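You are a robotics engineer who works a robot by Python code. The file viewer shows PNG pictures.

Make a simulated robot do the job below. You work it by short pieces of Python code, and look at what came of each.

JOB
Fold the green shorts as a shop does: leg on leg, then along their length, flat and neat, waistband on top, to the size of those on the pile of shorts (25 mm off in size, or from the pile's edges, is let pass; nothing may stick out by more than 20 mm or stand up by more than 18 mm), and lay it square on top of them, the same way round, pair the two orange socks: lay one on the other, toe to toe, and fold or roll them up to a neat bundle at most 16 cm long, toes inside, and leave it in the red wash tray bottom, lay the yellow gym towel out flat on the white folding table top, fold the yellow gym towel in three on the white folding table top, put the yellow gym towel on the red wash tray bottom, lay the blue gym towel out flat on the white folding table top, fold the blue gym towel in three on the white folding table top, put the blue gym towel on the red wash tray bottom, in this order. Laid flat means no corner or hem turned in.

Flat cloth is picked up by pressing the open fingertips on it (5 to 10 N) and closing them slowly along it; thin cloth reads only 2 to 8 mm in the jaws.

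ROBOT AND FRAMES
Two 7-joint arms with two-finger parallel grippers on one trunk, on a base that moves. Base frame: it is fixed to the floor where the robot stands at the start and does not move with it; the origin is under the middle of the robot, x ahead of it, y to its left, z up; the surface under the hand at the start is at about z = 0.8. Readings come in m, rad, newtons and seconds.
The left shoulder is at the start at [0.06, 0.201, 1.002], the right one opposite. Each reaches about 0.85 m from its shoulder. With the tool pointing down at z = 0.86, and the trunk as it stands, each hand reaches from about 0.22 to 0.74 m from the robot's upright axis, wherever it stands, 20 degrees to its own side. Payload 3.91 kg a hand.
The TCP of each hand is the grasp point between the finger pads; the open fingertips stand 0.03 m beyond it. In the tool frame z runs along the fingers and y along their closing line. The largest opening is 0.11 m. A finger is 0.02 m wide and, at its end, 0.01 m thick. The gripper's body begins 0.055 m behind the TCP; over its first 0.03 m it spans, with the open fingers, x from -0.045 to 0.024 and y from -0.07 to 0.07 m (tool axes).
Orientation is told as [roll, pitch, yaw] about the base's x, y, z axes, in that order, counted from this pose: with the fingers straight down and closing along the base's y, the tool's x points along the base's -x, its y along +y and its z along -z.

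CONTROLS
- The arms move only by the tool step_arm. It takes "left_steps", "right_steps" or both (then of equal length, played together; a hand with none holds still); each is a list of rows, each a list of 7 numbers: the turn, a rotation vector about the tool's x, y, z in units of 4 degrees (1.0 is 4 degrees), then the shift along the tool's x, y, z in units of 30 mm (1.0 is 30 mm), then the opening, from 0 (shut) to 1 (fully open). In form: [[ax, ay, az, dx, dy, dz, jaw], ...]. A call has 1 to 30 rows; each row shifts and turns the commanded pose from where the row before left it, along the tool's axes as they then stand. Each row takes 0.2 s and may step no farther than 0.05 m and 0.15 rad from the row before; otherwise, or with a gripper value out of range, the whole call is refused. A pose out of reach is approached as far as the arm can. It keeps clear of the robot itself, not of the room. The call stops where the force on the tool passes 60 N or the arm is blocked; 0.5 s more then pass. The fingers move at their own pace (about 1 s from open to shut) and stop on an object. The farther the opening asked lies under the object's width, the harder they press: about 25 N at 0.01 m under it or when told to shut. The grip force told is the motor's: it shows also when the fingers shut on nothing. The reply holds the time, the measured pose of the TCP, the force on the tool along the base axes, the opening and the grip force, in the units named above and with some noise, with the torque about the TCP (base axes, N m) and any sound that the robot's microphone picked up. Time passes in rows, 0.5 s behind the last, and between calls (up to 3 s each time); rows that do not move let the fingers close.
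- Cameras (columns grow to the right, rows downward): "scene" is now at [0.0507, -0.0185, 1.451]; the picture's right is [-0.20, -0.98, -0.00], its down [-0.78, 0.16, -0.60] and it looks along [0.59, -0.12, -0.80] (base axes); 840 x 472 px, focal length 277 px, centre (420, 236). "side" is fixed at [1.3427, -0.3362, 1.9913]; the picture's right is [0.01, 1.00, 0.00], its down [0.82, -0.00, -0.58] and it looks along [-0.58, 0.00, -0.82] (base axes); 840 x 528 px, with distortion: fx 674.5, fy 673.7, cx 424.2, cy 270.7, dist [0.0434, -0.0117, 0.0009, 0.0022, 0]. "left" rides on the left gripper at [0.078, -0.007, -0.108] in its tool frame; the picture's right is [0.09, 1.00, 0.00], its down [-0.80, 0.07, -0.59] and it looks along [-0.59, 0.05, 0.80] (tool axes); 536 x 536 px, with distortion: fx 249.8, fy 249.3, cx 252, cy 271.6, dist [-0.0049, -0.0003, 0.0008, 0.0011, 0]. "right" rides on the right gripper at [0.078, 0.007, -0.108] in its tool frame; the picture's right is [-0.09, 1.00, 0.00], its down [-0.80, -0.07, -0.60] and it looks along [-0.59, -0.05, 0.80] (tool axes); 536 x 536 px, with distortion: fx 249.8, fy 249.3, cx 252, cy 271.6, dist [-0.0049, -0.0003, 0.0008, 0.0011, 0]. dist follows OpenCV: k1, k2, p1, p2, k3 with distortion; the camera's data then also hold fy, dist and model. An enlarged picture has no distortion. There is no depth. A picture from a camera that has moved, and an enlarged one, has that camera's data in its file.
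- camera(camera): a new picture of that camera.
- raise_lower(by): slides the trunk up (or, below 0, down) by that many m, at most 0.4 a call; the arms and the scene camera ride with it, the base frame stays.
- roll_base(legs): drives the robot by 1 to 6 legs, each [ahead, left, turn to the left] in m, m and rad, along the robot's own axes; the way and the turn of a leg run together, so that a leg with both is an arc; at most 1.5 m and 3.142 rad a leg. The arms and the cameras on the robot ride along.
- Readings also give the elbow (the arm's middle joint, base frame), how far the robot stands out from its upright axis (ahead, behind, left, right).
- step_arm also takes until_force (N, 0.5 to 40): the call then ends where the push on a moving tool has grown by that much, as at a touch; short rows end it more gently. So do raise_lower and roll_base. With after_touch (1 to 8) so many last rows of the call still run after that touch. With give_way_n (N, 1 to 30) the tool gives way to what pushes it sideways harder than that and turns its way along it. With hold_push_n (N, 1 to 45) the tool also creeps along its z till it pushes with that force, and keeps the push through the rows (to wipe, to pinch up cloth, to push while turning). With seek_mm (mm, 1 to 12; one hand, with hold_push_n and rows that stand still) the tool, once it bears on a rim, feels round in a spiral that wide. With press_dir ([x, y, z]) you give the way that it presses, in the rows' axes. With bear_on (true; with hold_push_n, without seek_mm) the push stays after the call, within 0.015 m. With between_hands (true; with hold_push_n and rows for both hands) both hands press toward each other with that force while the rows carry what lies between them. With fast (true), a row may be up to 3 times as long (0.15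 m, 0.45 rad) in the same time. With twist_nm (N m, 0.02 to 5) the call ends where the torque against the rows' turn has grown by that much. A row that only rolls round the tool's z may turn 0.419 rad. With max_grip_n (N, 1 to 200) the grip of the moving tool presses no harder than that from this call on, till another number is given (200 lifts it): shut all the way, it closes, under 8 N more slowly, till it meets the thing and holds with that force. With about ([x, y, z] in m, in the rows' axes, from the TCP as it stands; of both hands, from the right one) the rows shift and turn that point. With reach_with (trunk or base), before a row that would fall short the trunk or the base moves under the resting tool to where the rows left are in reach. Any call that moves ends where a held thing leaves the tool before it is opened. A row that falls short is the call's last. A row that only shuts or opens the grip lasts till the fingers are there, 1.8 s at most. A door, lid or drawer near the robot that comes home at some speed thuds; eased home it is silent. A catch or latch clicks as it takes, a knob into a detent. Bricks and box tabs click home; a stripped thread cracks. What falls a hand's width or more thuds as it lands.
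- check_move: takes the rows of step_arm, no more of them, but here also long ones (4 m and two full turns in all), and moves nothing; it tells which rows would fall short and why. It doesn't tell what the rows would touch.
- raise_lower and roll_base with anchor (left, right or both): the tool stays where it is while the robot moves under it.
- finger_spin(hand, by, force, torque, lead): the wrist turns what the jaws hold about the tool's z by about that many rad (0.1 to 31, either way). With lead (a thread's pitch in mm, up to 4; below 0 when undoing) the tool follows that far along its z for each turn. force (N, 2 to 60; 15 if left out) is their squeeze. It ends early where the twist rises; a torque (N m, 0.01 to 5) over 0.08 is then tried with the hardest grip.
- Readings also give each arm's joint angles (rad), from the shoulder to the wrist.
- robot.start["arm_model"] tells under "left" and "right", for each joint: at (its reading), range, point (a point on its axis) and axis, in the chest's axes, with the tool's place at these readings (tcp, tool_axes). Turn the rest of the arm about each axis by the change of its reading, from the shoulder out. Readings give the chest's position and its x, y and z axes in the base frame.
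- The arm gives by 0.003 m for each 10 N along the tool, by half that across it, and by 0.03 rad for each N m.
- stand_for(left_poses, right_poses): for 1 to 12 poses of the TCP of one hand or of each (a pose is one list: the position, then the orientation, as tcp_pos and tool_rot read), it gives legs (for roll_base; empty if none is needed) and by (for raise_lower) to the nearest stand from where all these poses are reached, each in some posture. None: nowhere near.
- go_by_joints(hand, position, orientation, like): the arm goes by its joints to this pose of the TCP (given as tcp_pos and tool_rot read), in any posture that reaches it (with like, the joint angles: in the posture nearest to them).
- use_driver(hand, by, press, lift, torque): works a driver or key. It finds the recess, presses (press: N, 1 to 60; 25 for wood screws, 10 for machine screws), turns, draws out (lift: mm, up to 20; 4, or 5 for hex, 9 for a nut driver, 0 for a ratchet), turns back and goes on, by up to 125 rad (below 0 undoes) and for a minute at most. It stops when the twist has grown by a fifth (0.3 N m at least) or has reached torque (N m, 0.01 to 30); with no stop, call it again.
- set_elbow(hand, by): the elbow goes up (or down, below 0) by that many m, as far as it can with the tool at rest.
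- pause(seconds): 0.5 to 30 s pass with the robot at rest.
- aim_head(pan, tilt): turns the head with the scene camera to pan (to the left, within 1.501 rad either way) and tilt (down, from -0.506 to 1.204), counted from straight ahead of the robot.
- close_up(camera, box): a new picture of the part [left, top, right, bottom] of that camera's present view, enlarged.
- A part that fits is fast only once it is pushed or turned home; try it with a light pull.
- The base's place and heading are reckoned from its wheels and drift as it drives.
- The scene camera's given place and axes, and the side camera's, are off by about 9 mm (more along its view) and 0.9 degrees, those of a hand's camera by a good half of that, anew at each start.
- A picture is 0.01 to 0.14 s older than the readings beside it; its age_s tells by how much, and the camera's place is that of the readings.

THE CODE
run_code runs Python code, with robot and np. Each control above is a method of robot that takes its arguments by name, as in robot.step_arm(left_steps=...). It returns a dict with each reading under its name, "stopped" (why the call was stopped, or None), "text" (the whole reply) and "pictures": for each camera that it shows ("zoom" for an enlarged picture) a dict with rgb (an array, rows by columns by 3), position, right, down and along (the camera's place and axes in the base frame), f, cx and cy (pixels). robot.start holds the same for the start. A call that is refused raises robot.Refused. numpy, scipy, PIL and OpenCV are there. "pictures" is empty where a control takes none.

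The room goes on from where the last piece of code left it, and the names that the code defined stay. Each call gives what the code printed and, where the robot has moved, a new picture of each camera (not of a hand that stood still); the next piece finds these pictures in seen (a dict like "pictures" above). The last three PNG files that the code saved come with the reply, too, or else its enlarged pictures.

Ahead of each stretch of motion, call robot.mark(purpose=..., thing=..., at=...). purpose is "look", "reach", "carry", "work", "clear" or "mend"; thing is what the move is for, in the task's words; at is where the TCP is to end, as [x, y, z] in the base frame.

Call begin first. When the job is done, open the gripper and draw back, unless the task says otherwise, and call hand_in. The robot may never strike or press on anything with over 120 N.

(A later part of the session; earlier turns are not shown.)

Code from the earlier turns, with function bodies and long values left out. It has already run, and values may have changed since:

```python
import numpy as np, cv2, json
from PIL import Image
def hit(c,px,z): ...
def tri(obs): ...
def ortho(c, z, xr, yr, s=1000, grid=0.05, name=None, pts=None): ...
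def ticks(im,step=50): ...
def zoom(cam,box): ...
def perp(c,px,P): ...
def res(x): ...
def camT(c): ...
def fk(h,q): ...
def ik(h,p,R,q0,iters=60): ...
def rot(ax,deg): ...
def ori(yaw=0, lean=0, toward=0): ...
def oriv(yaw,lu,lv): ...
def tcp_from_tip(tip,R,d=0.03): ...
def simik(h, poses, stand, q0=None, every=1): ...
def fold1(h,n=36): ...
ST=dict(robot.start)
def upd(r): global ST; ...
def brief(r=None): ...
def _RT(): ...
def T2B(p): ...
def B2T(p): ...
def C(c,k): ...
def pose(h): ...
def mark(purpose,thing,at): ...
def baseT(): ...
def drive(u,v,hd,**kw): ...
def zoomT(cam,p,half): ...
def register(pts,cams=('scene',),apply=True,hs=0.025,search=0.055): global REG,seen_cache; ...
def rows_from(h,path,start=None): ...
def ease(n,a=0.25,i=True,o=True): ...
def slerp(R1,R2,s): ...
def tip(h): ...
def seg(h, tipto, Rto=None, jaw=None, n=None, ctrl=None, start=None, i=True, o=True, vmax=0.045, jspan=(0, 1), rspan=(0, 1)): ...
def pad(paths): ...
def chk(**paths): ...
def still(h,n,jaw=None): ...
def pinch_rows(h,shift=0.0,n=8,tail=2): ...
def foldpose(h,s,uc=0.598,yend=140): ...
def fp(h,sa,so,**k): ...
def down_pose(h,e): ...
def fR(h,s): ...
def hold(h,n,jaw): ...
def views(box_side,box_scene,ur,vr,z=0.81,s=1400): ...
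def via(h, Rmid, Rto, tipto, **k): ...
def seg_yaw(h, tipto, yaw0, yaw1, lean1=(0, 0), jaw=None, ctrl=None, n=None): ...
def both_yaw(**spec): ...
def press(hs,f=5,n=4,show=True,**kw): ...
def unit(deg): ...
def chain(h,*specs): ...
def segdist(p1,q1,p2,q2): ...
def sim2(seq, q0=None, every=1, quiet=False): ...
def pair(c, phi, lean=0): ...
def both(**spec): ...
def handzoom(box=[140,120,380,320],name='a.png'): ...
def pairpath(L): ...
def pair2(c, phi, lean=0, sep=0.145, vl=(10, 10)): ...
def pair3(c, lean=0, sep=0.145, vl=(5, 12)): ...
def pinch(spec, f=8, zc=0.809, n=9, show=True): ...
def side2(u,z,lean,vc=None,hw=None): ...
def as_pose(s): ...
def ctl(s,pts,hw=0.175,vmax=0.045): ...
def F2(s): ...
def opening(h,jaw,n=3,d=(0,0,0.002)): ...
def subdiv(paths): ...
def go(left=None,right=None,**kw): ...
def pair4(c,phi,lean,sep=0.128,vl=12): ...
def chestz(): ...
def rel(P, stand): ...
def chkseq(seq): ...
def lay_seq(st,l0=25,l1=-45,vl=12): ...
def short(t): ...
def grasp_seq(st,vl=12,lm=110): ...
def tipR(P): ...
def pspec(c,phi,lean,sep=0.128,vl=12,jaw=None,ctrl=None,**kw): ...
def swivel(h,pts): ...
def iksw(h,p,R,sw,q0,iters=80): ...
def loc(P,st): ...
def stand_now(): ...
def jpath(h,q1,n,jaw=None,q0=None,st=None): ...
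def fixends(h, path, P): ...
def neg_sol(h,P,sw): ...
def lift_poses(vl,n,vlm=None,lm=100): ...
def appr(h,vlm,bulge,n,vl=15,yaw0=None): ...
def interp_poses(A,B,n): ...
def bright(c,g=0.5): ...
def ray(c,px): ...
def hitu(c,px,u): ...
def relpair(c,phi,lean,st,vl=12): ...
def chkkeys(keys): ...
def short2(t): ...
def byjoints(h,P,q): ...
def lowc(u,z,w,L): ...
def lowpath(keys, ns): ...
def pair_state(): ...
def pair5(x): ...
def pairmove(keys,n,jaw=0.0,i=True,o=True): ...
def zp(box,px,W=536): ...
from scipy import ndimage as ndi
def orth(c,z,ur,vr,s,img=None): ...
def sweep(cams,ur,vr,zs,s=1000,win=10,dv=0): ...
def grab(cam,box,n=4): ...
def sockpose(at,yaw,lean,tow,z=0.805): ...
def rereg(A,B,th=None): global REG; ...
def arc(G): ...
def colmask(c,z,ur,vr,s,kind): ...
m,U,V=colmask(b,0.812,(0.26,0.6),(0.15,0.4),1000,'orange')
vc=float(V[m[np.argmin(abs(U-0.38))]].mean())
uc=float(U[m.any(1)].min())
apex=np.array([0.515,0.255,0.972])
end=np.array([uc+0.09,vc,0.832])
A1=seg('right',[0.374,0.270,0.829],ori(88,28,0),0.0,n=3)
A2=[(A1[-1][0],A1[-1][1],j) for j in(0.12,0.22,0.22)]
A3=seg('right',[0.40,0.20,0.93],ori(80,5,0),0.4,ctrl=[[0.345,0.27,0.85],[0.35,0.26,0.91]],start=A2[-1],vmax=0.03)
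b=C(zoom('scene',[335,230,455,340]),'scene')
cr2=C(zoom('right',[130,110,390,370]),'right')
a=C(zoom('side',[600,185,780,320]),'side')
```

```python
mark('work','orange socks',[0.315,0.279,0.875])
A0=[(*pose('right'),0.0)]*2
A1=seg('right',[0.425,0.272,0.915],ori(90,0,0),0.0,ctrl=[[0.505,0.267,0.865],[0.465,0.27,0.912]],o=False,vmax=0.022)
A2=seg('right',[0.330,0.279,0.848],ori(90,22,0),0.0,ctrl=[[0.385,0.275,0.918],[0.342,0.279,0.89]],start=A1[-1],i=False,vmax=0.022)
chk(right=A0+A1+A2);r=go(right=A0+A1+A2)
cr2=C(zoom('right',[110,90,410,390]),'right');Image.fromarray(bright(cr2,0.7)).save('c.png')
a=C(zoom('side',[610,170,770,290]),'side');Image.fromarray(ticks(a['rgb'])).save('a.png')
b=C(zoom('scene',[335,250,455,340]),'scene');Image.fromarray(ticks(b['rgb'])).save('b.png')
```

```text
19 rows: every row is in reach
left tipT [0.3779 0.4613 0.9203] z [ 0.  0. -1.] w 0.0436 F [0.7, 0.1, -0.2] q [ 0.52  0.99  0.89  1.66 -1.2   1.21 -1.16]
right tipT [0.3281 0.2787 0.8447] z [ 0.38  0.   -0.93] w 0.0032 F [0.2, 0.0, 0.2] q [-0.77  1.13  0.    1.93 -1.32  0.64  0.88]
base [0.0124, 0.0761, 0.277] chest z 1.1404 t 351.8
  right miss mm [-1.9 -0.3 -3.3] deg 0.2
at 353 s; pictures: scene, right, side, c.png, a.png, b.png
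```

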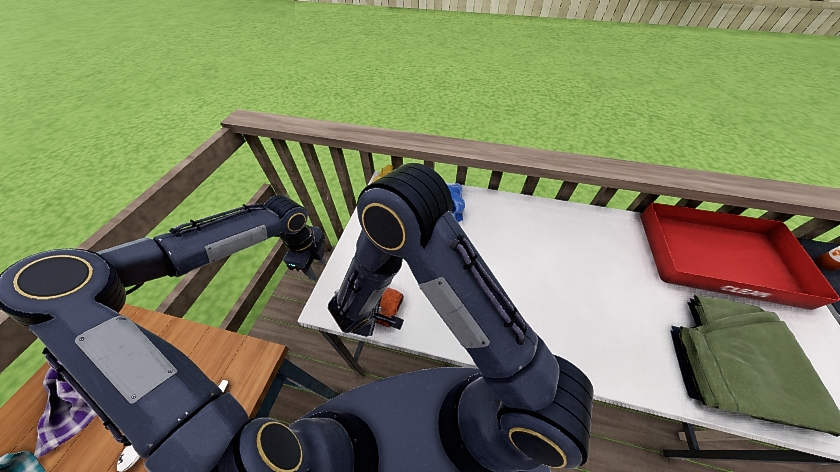

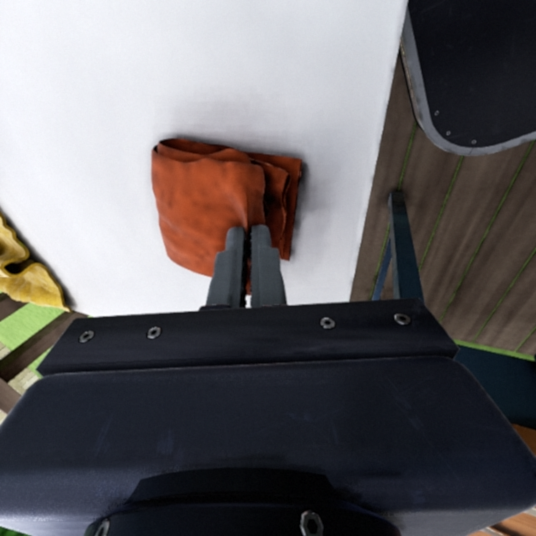

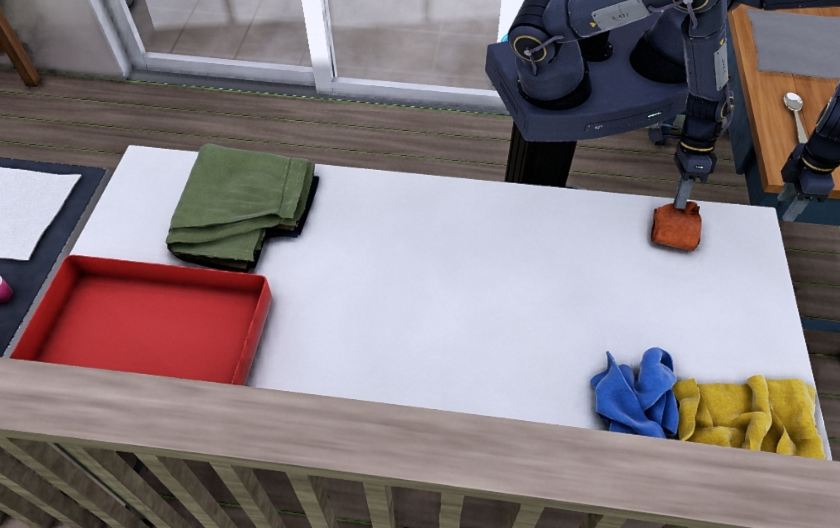

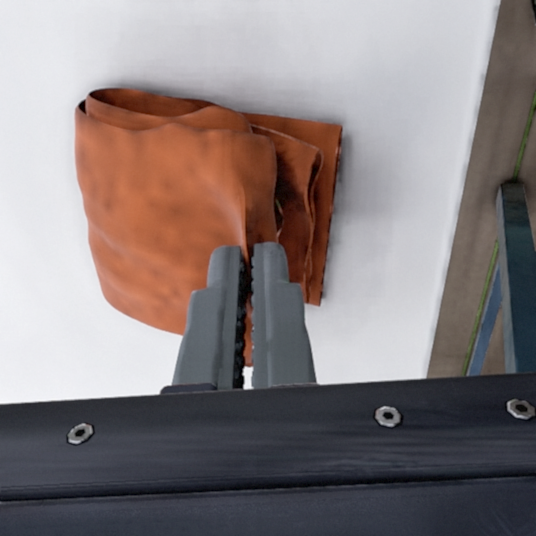

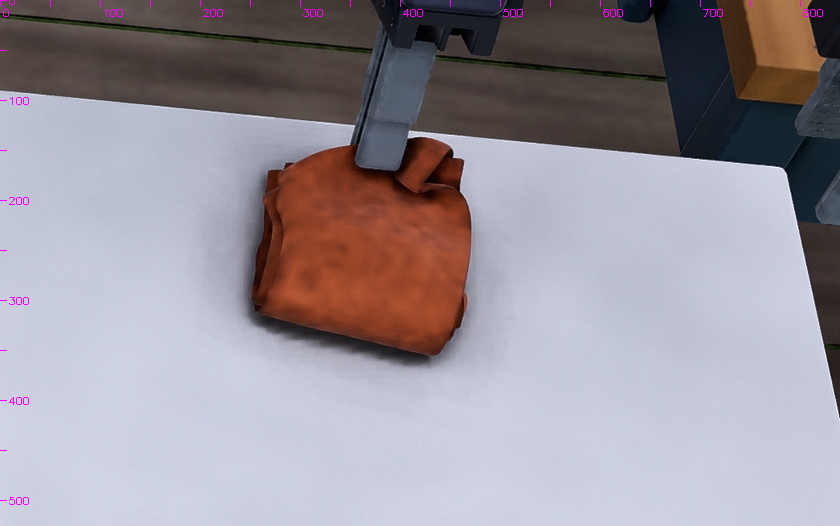

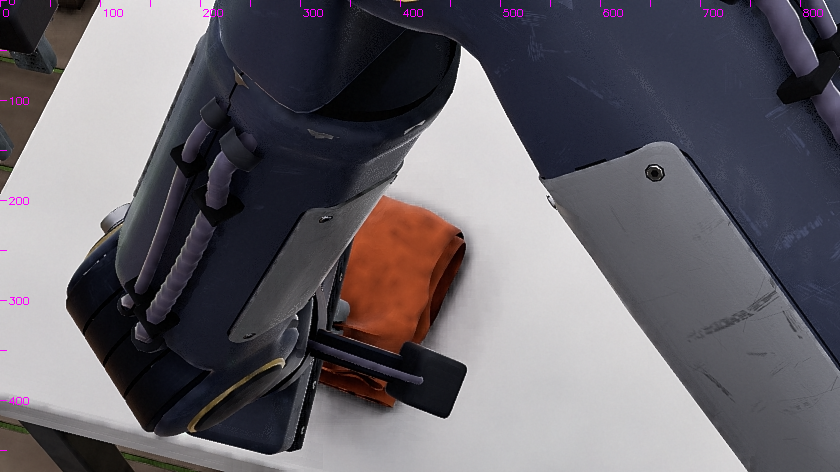

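```python
A1=seg('right',[0.314,0.279,0.840],ori(90,26,0),0.0,n=3)
A2=[(A1[-1][0],A1[-1][1],j) for j in(0.1,0.18,0.18)]
A3=seg('right',[0.355,0.272,0.91],ori(0,0,0),1.0,ctrl=[[0.29,0.279,0.865],[0.305,0.275,0.915]],start=A2[-1],vmax=0.03,jspan=(0.3,1),rspan=(0.12,1))
B3=seg('right',[0.355,0.272,0.91],ori(179,0,0),1.0,ctrl=[[0.29,0.279,0.865],[0.305,0.275,0.915]],start=A2[-1],vmax=0.03,jspan=(0.3,1),rspan=(0.12,1))
chk(right=A1+A2+A3);chk(right=A1+A2+B3)
# the tray: which yaw reaches a drop at its right end?
for yaw in(0,180):
  for stv,hd in((-0.62,25),(-0.70,25),(-0.66,0)):
    st=(0.03,stv,hd,1.142)
    R=ori(yaw,10,0);Lp=rel(pose('left'),stand_now())
    Pp=[rel((tcp_from_tip(np.array([0.355,0.272,0.91]),ori(yaw*0.995,0,0)),ori(yaw*0.995,0,0)),stand_now())]+[rel((tcp_from_tip(np.array([0.745,-0.905,z]),R),R),st) for z in(0.94,0.812)]
    print(yaw,stv,hd,short2(robot.check_move(right_steps=rows_from('right',Pp))['text']))
```

```text
24 rows: every row is in reach
24 rows: every row is in reach
0 -0.62 25 every row is in reach
0 -0.7 25 every row is in reach
0 -0.66 0 every row is in reach
180 -0.62 25 every row is in reach
180 -0.7 25 every row is in reach
180 -0.66 0 every row is in reach
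at 354 s; pictures: scene, side
```

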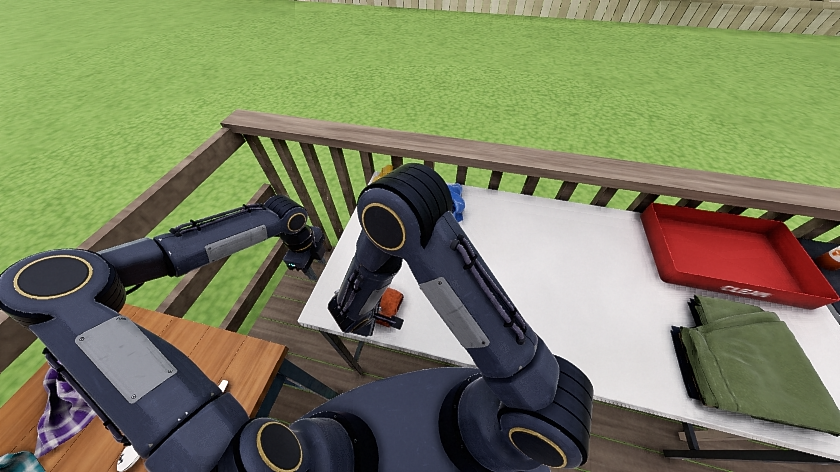

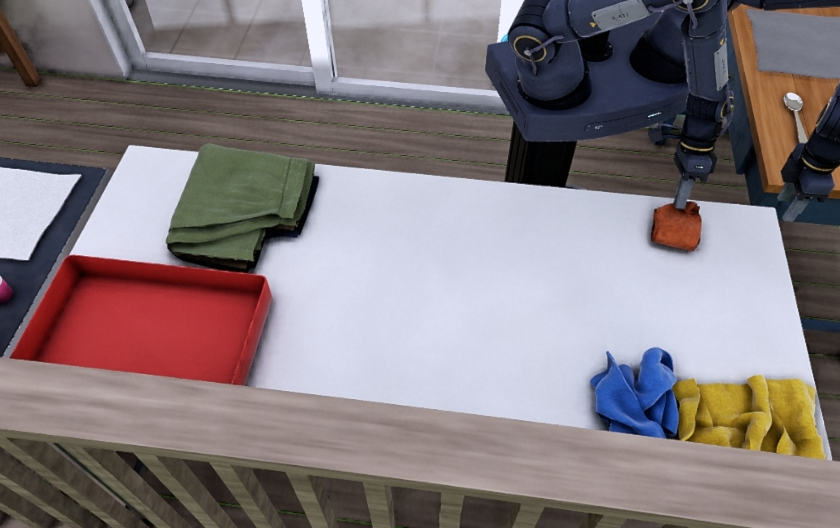

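```python
mark('work','orange socks',[0.30,0.279,0.867]);r=go(right=A1+A2,show=False)
mark('reach','orange socks',[0.355,0.272,0.94]);r=go(right=A3)
cr2=C(zoom('right',[120,60,400,340]),'right');Image.fromarray(ticks(bright(cr2,0.7))).save('c.png')
a=C(zoom('side',[610,170,770,290]),'side');Image.fromarray(ticks(a['rgb'])).save('a.png')
_=ortho(cr2,0.825,(0.26,0.46),(0.17,0.37),s=4000,name='b.png')
```

```text
left tipT [0.3778 0.4613 0.9204] z [ 0.  0. -1.] w 0.0436 F [0.4, 0.0, -0.1] q [ 0.52  0.99  0.89  1.66 -1.2   1.21 -1.16]
right tipT [0.355  0.2721 0.9093] z [ 0. -0. -1.] w 0.1087 F [-0.4, 0.1, 0.2] q [-0.51  0.9   0.06  1.8  -0.56  0.71  1.47]
base [0.0124, 0.0761, 0.277] chest z 1.1406 t 364.8
  right miss mm [-0.1  0.2 -0.7] deg 0.3
at 365 s; pictures: scene, right, side, c.png, a.png, b.png
```

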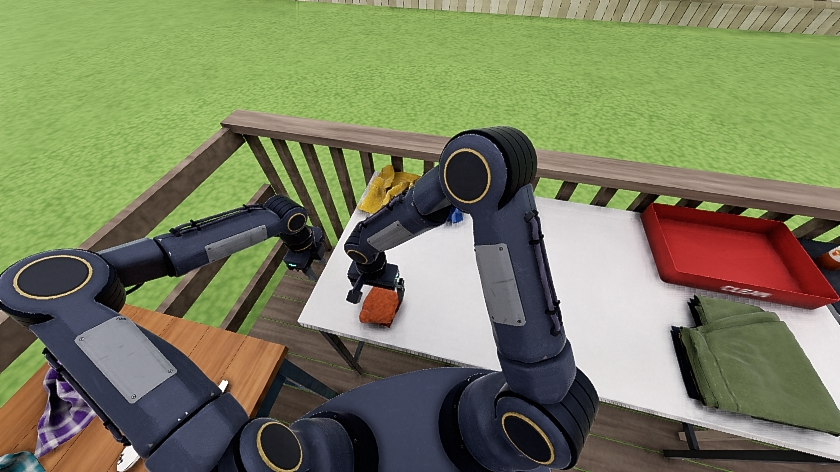

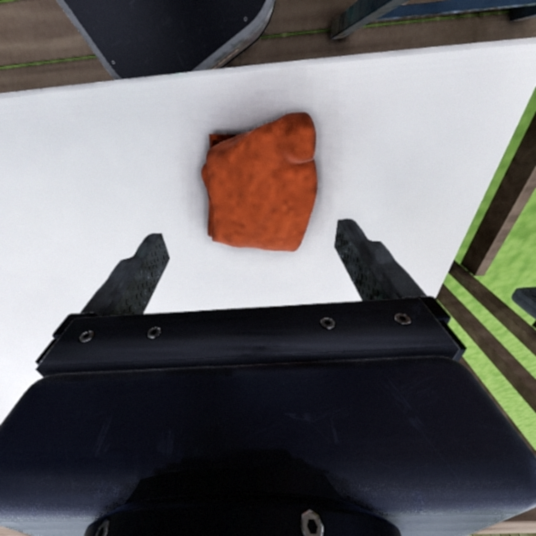

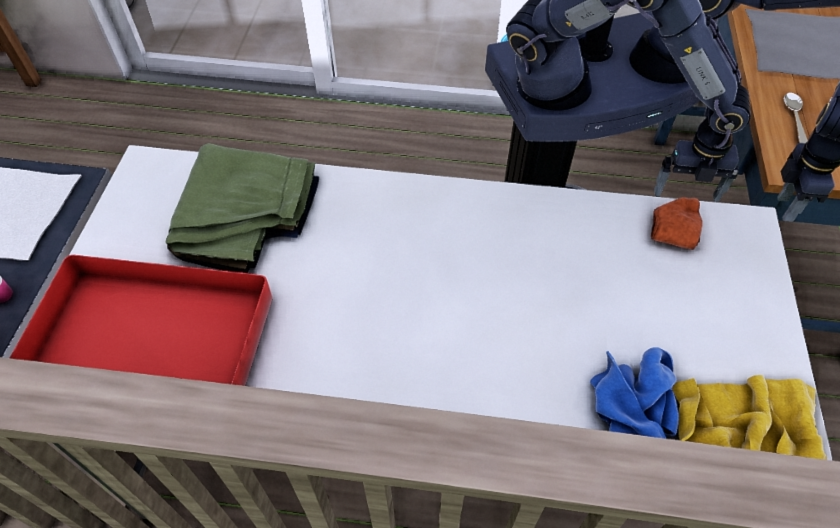

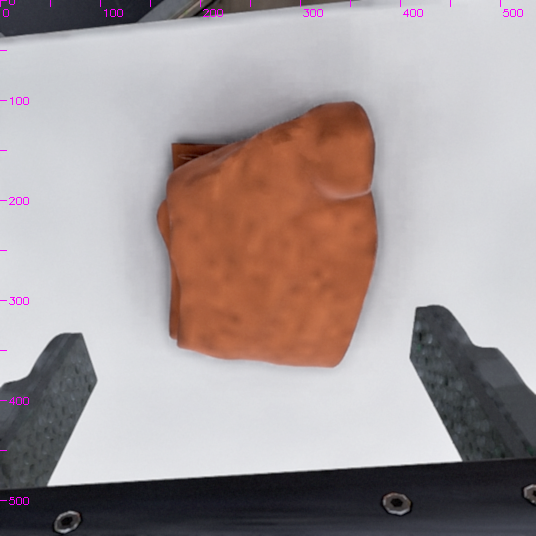

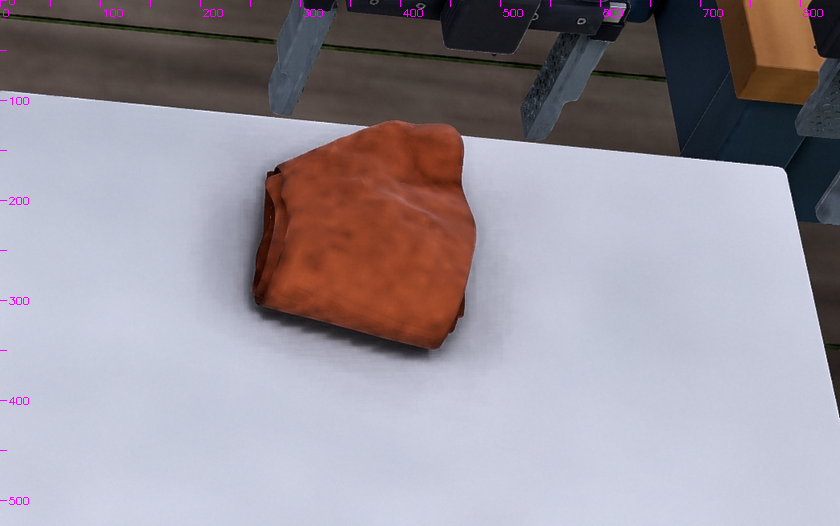

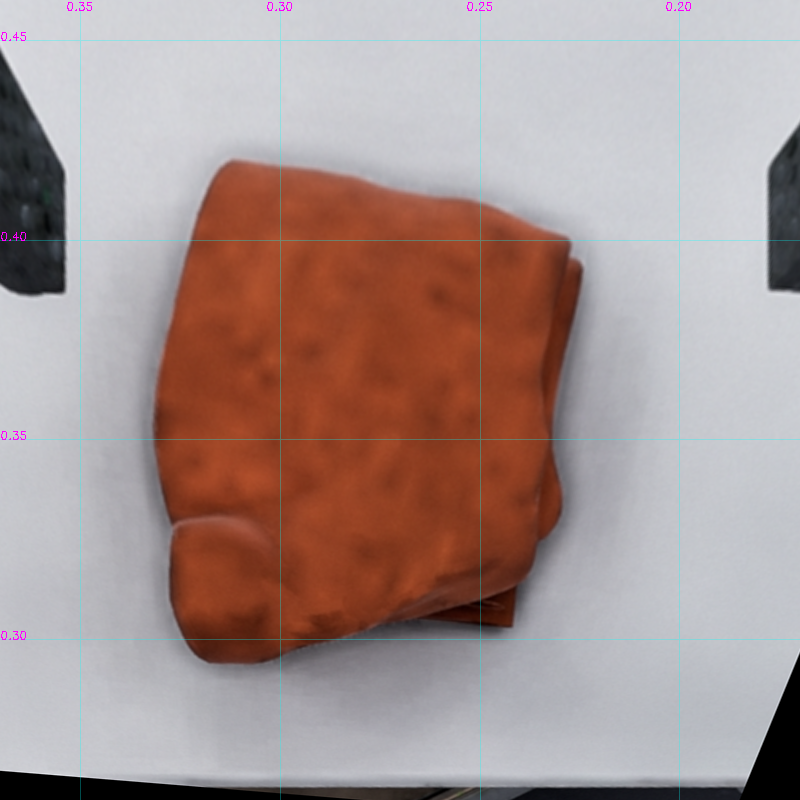

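```python
mark('reach','orange socks',[0.355,0.279,0.834])
A1=seg('right',[0.354,0.279,0.8035],ori(-6,0,0),1.0,ctrl=[[0.354,0.279,0.88]],rspan=(0,0.5),vmax=0.025)
A2=[(A1[-1][0],A1[-1][1],j) for j in list(np.linspace(1,0.32,7)[1:])+[0.32,0.32]]
r=go(right=A1+A2);print(ST['right_gripper_force'])
c1=bright(C(zoom('right',[100,60,420,380]),'right'),0.7)
mark('carry','orange socks',[0.355,0.279,0.875])
r=go(right=seg('right',[0.354,0.279,0.845],n=5));print(ST['right_gripper_force'])
c2=bright(C(zoom('right',[100,60,420,380]),'right'),0.7);Image.fromarray(np.hstack([c1,c2])).save('c.png')
a=C(zoom('side',[610,160,770,280]),'side');Image.fromarray(ticks(a['rgb'])).save('a.png')
b=C(zoom('scene',[330,255,440,340]),'scene');Image.fromarray(ticks(b['rgb'])).save('b.png')
```

```text
left tipT [0.3778 0.4614 0.9203] z [ 0.  0. -1.] w 0.0436 F [0.3, 0.0, 0.1] q [ 0.52  0.99  0.89  1.66 -1.2   1.21 -1.16]
right tipT [0.3536 0.2791 0.8043] z [-0.  0. -1.] w 0.0346 F [0.2, -0.1, 0.3] q [-0.52  1.17 -0.04  1.74 -0.62  0.48  1.63]
base [0.0124, 0.0761, 0.277] chest z 1.14 t 371.2
  right miss mm [-0.3  0.   0.8] deg 0.2
1.9
left tipT [0.3778 0.4613 0.9204] z [ 0.  0. -1.] w 0.0436 F [0.5, -0.2, 0.3] q [ 0.52  0.99  0.89  1.66 -1.2   1.21 -1.16]
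right tipT [0.3537 0.2785 0.8445] z [-0.    0.01 -1.  ] w 0.0346 F [0.4, -0.4, 0.0] q [-0.52  1.06 -0.01  1.77 -0.58  0.55  1.6 ]
base [0.0124, 0.0761, 0.277] chest z 1.14 t 372.7
  right miss mm [-0.3 -0.6 -0.5] deg 0.1
0.8
at 373 s; pictures: scene, right, side, c.png, a.png, b.png
```

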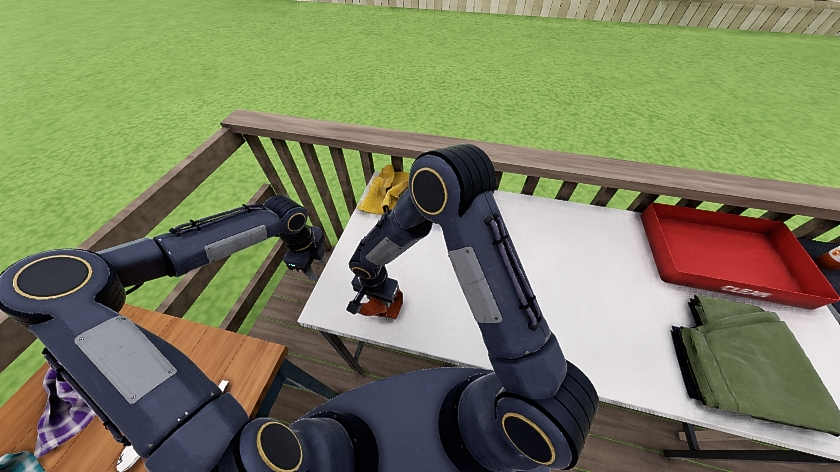

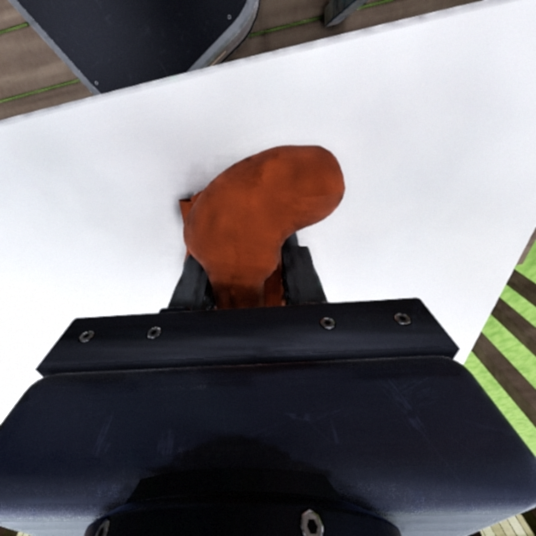

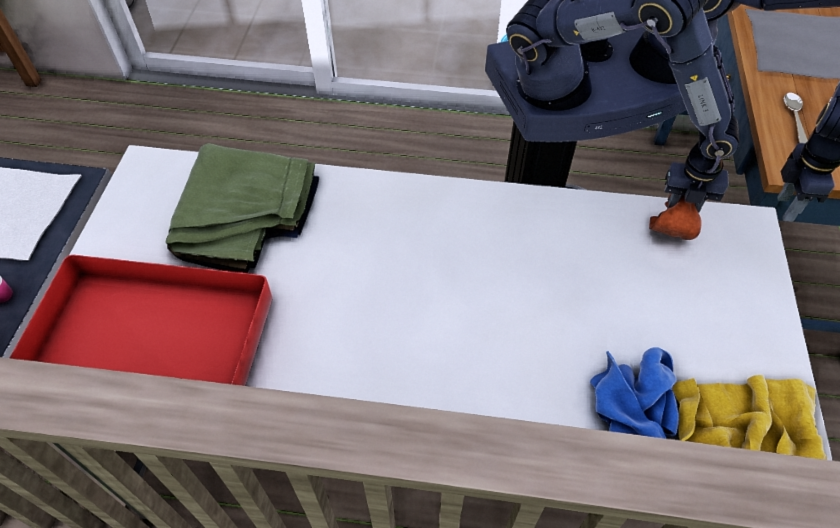

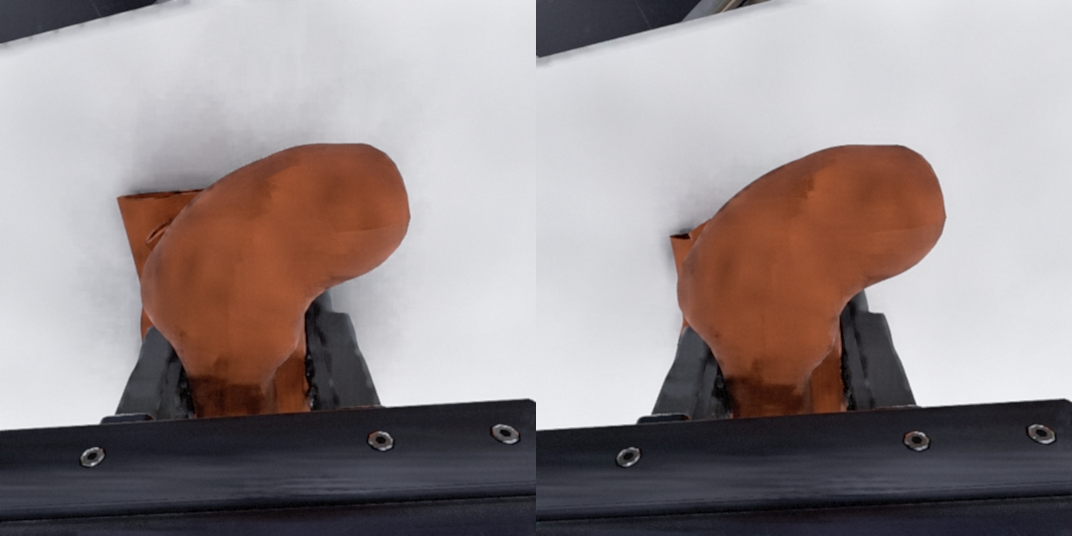

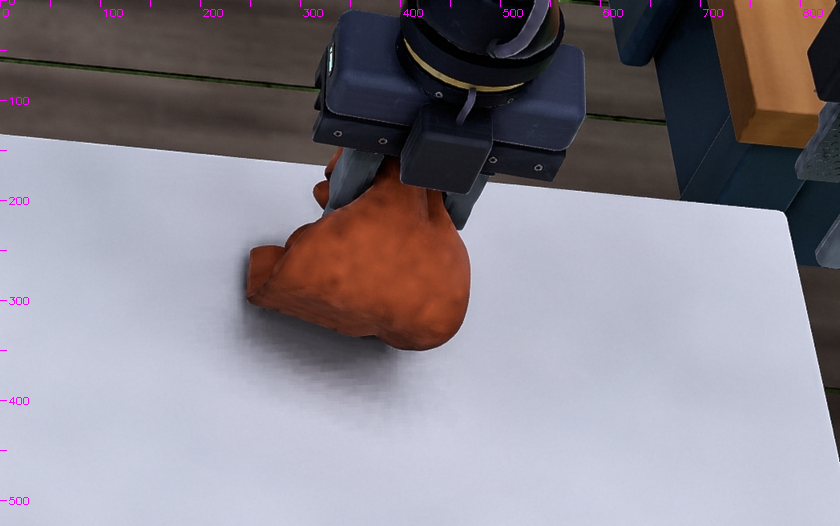

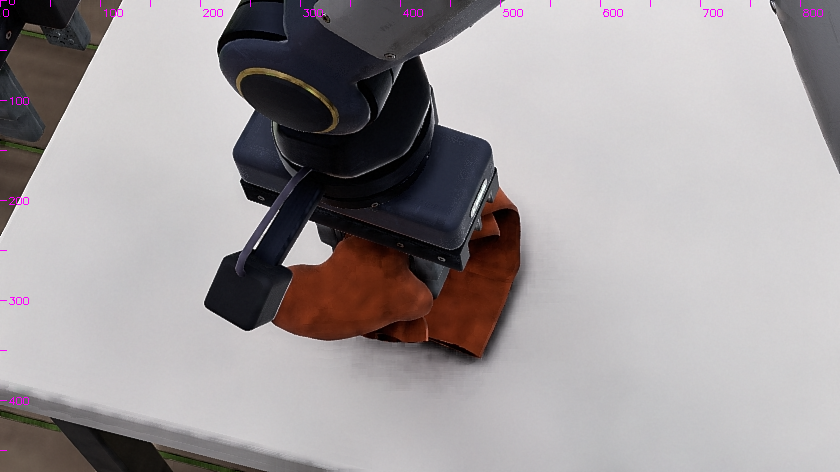

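```python
a=grab('side',[570,330,840,480]);_=ortho(a,0.815,(0.62,0.98),(0.04,0.56),s=2200,name='a.png')
b=grab('scene',[345,155,475,228]);Image.fromarray(ticks(b['rgb'])).resize((1470,826),Image.LANCZOS).save('b.png')
t=C(zoom('side',[0,230,300,420]),'side');_=ortho(t,0.806,(0.60,0.98),(-1.03,-0.52),s=2000,name='c.png')
```

```text
at 373 s; pictures: a.png, b.png, c.png
```

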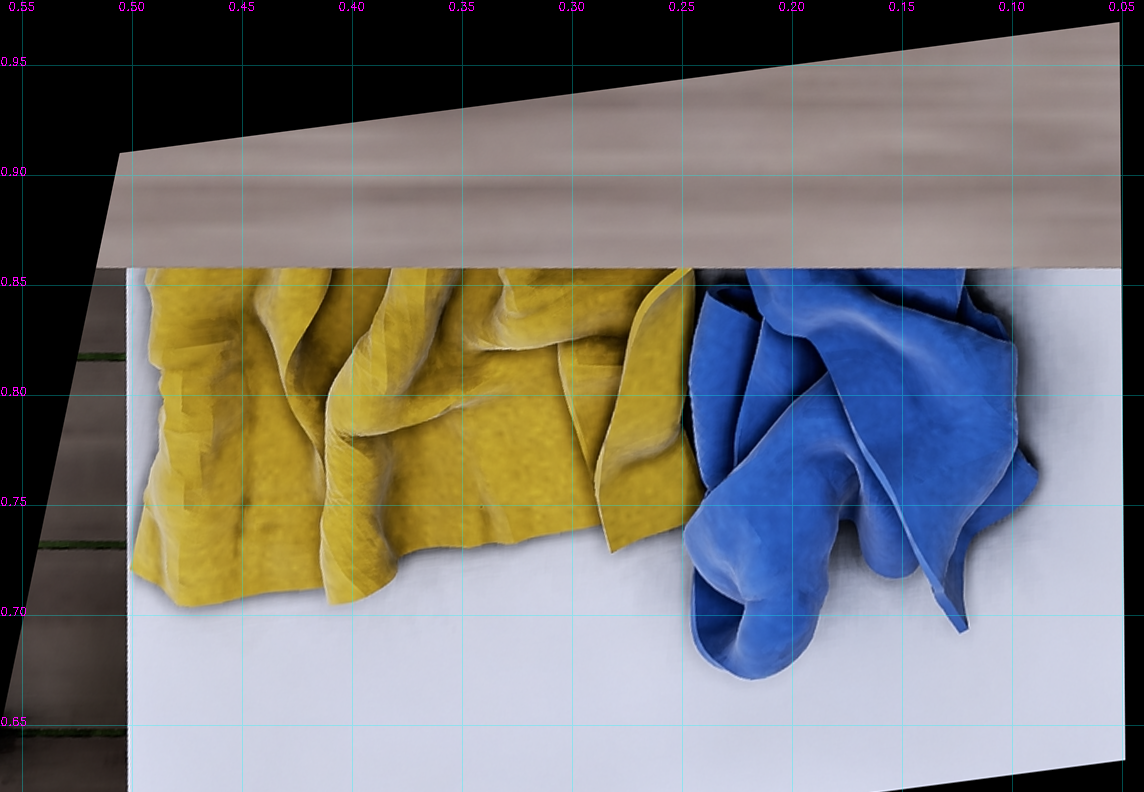

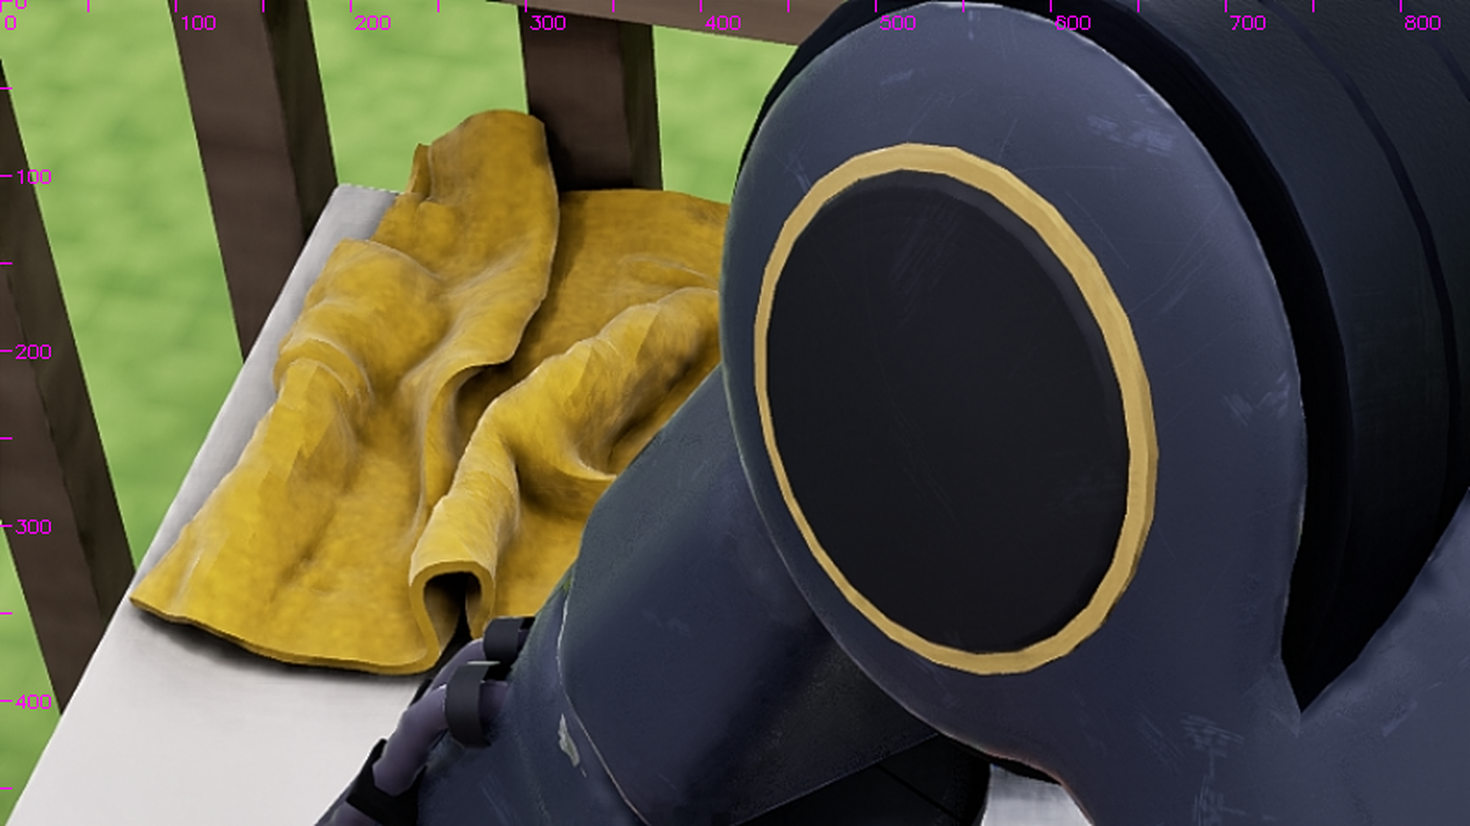

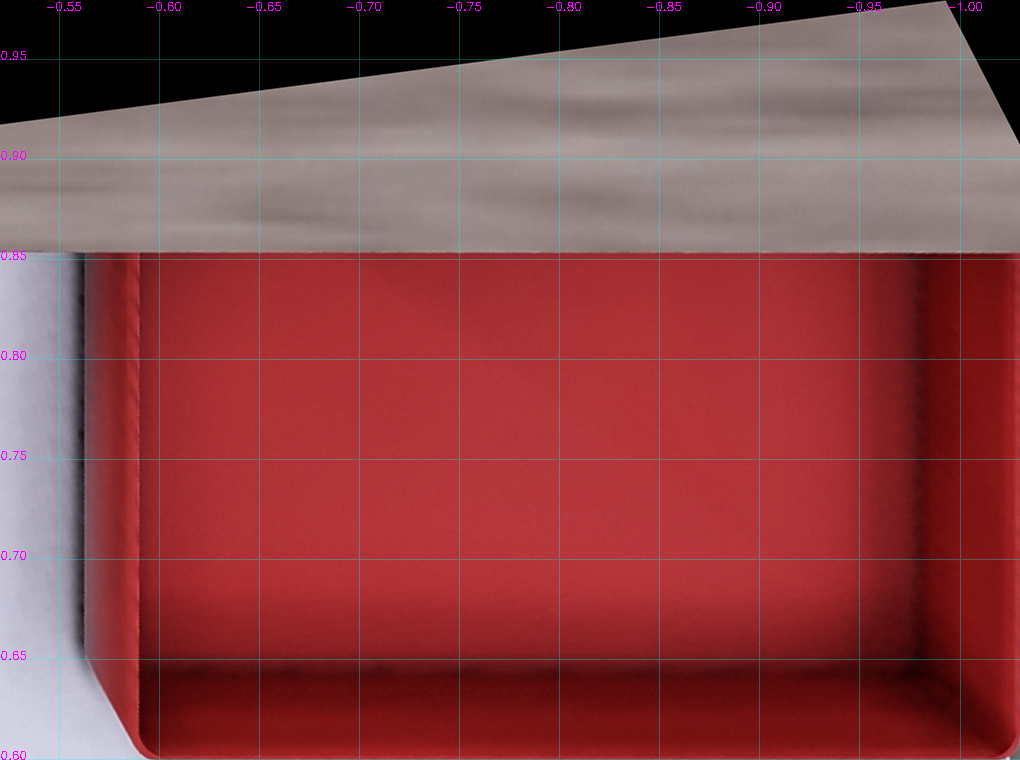

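```python
mark('carry','orange socks',[0.80,-0.92,0.845])
r=go(right=seg('right',[0.40,0.25,0.985],jaw=0.25,ctrl=[[0.355,0.279,0.93]],jspan=(0,0.2),vmax=0.03));print(ST['right_gripper_force'])
a=C(zoom('side',[600,120,800,290]),'side');Image.fromarray(ticks(a['rgb'])).save('a.png')
b=C(zoom('scene',[320,225,460,340]),'scene');Image.fromarray(ticks(b['rgb'])).save('b.png')
```

```text
left tipT [0.3779 0.4611 0.9203] z [ 0.  0. -1.] w 0.0436 F [0.7, -0.2, 0.5] q [ 0.52  0.99  0.89  1.66 -1.2   1.21 -1.16]
right tipT [0.4    0.2504 0.9857] z [-0.  0. -1.] w 0.0259 F [-0.4, -0.2, -0.5] q [-0.41  0.71  0.11  1.74 -0.48  0.91  1.39]
base [0.0124, 0.0761, 0.277] chest z 1.1405 t 374.8
  right miss mm [-0.   0.5  0.7] deg 0.1
1.8
at 375 s; pictures: scene, right, side, a.png, b.png
```

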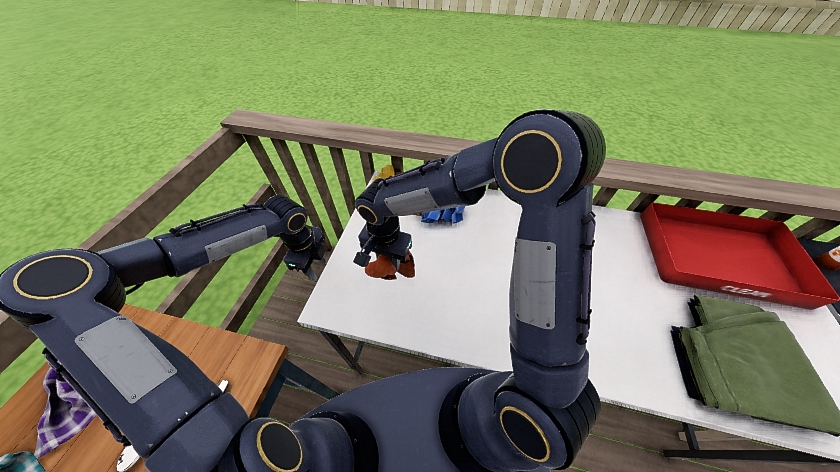

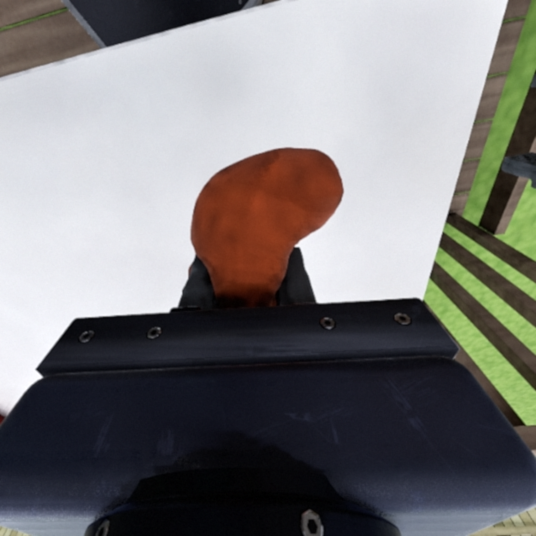

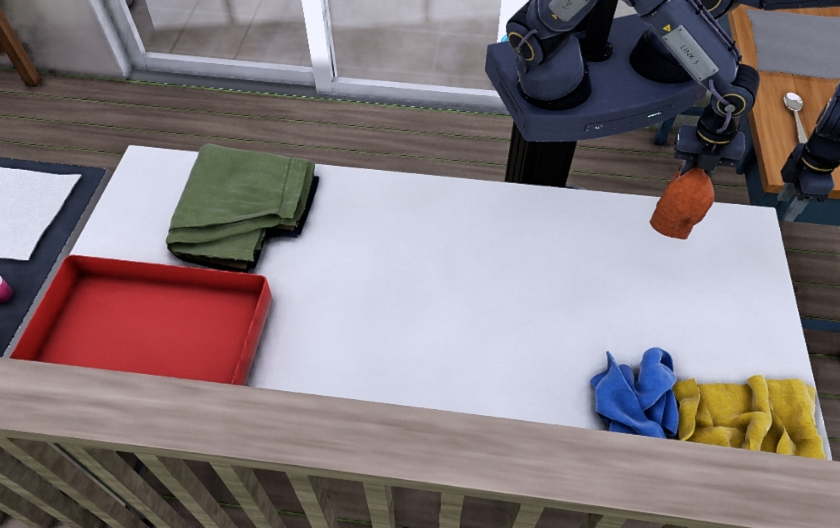

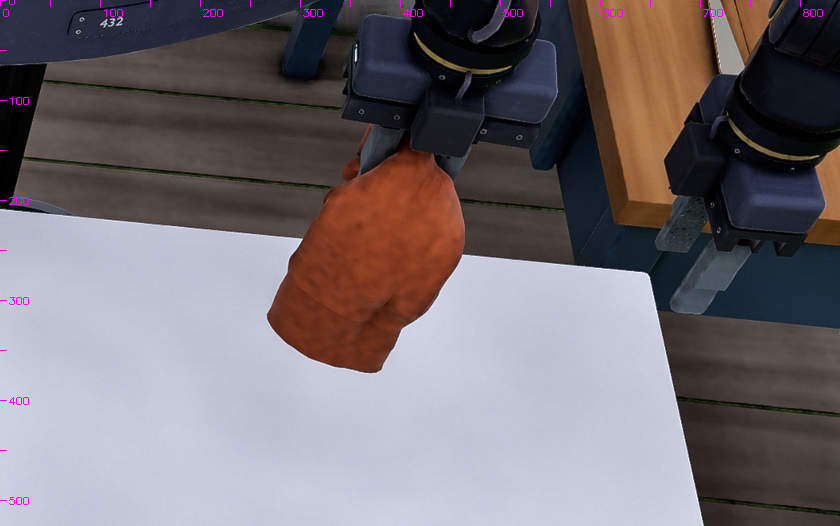

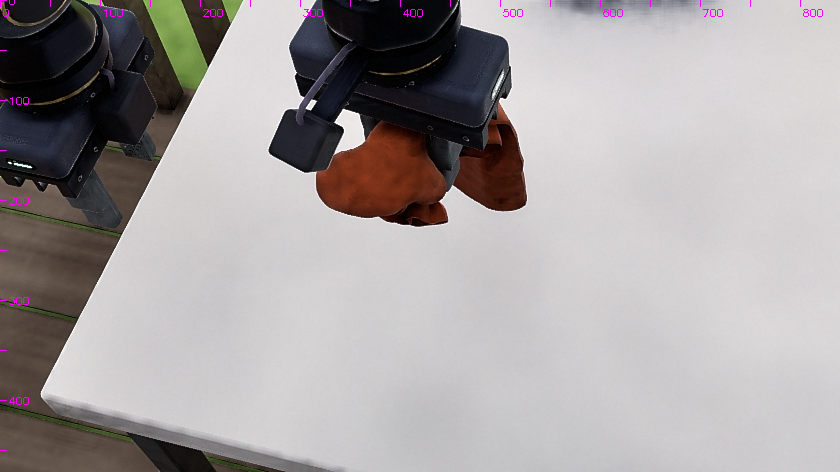

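```python
p,e=tri([(a,(268,316)),(b,(523,207))]);print('flap corner rel tip',p-tip('right'),e)
for z in(0.90,0.92):print(hit(a,[(268,316),(330,362),(380,371)],z)-tip('right'))
r=drive(0.04,-0.74,30);brief(r);print(baseT())
b=C(zoom('scene',[340,150,600,350]),'scene');_=ortho(b,0.873,(0.55,1.0),(-1.05,-0.5),s=1800,name='b.png')
t=C(zoom('side',[0,230,300,420]),'side');_=ortho(t,0.873,(0.55,1.0),(-1.05,-0.5),s=1800,name='a.png')
```

```text
flap corner rel tip [ 0.0328 -0.0577 -0.0781] [0.0001, 0.0001]
[[ 0.0262 -0.0554 -0.0857]
 [ 0.0605 -0.0172 -0.0857]
 [ 0.0638  0.0148 -0.0857]]
[[ 0.0435 -0.0618 -0.0657]
 [ 0.0771 -0.0243 -0.0657]
 [ 0.0804  0.0071 -0.0657]]
left tipT [ 0.3819 -0.3208  0.9206] z [ 0.  0. -1.] w 0.0436 F [0.5, -0.1, -0.1] q [ 0.52  0.99  0.89  1.66 -1.2   1.21 -1.16]
right tipT [ 0.4191 -0.5292  0.9854] z [-0.  0. -1.] w 0.0259 F [-0.5, -0.2, 0.4] q [-0.41  0.72  0.11  1.75 -0.48  0.91  1.39]
base [-0.0866, -0.7273, 0.355] chest z 1.1405 t 401.3
(np.float64(0.037784938706951036), np.float64(-0.7255030086658082), np.float64(29.769016757553892))
at 402 s; pictures: scene, right, left, side, b.png, a.png
```

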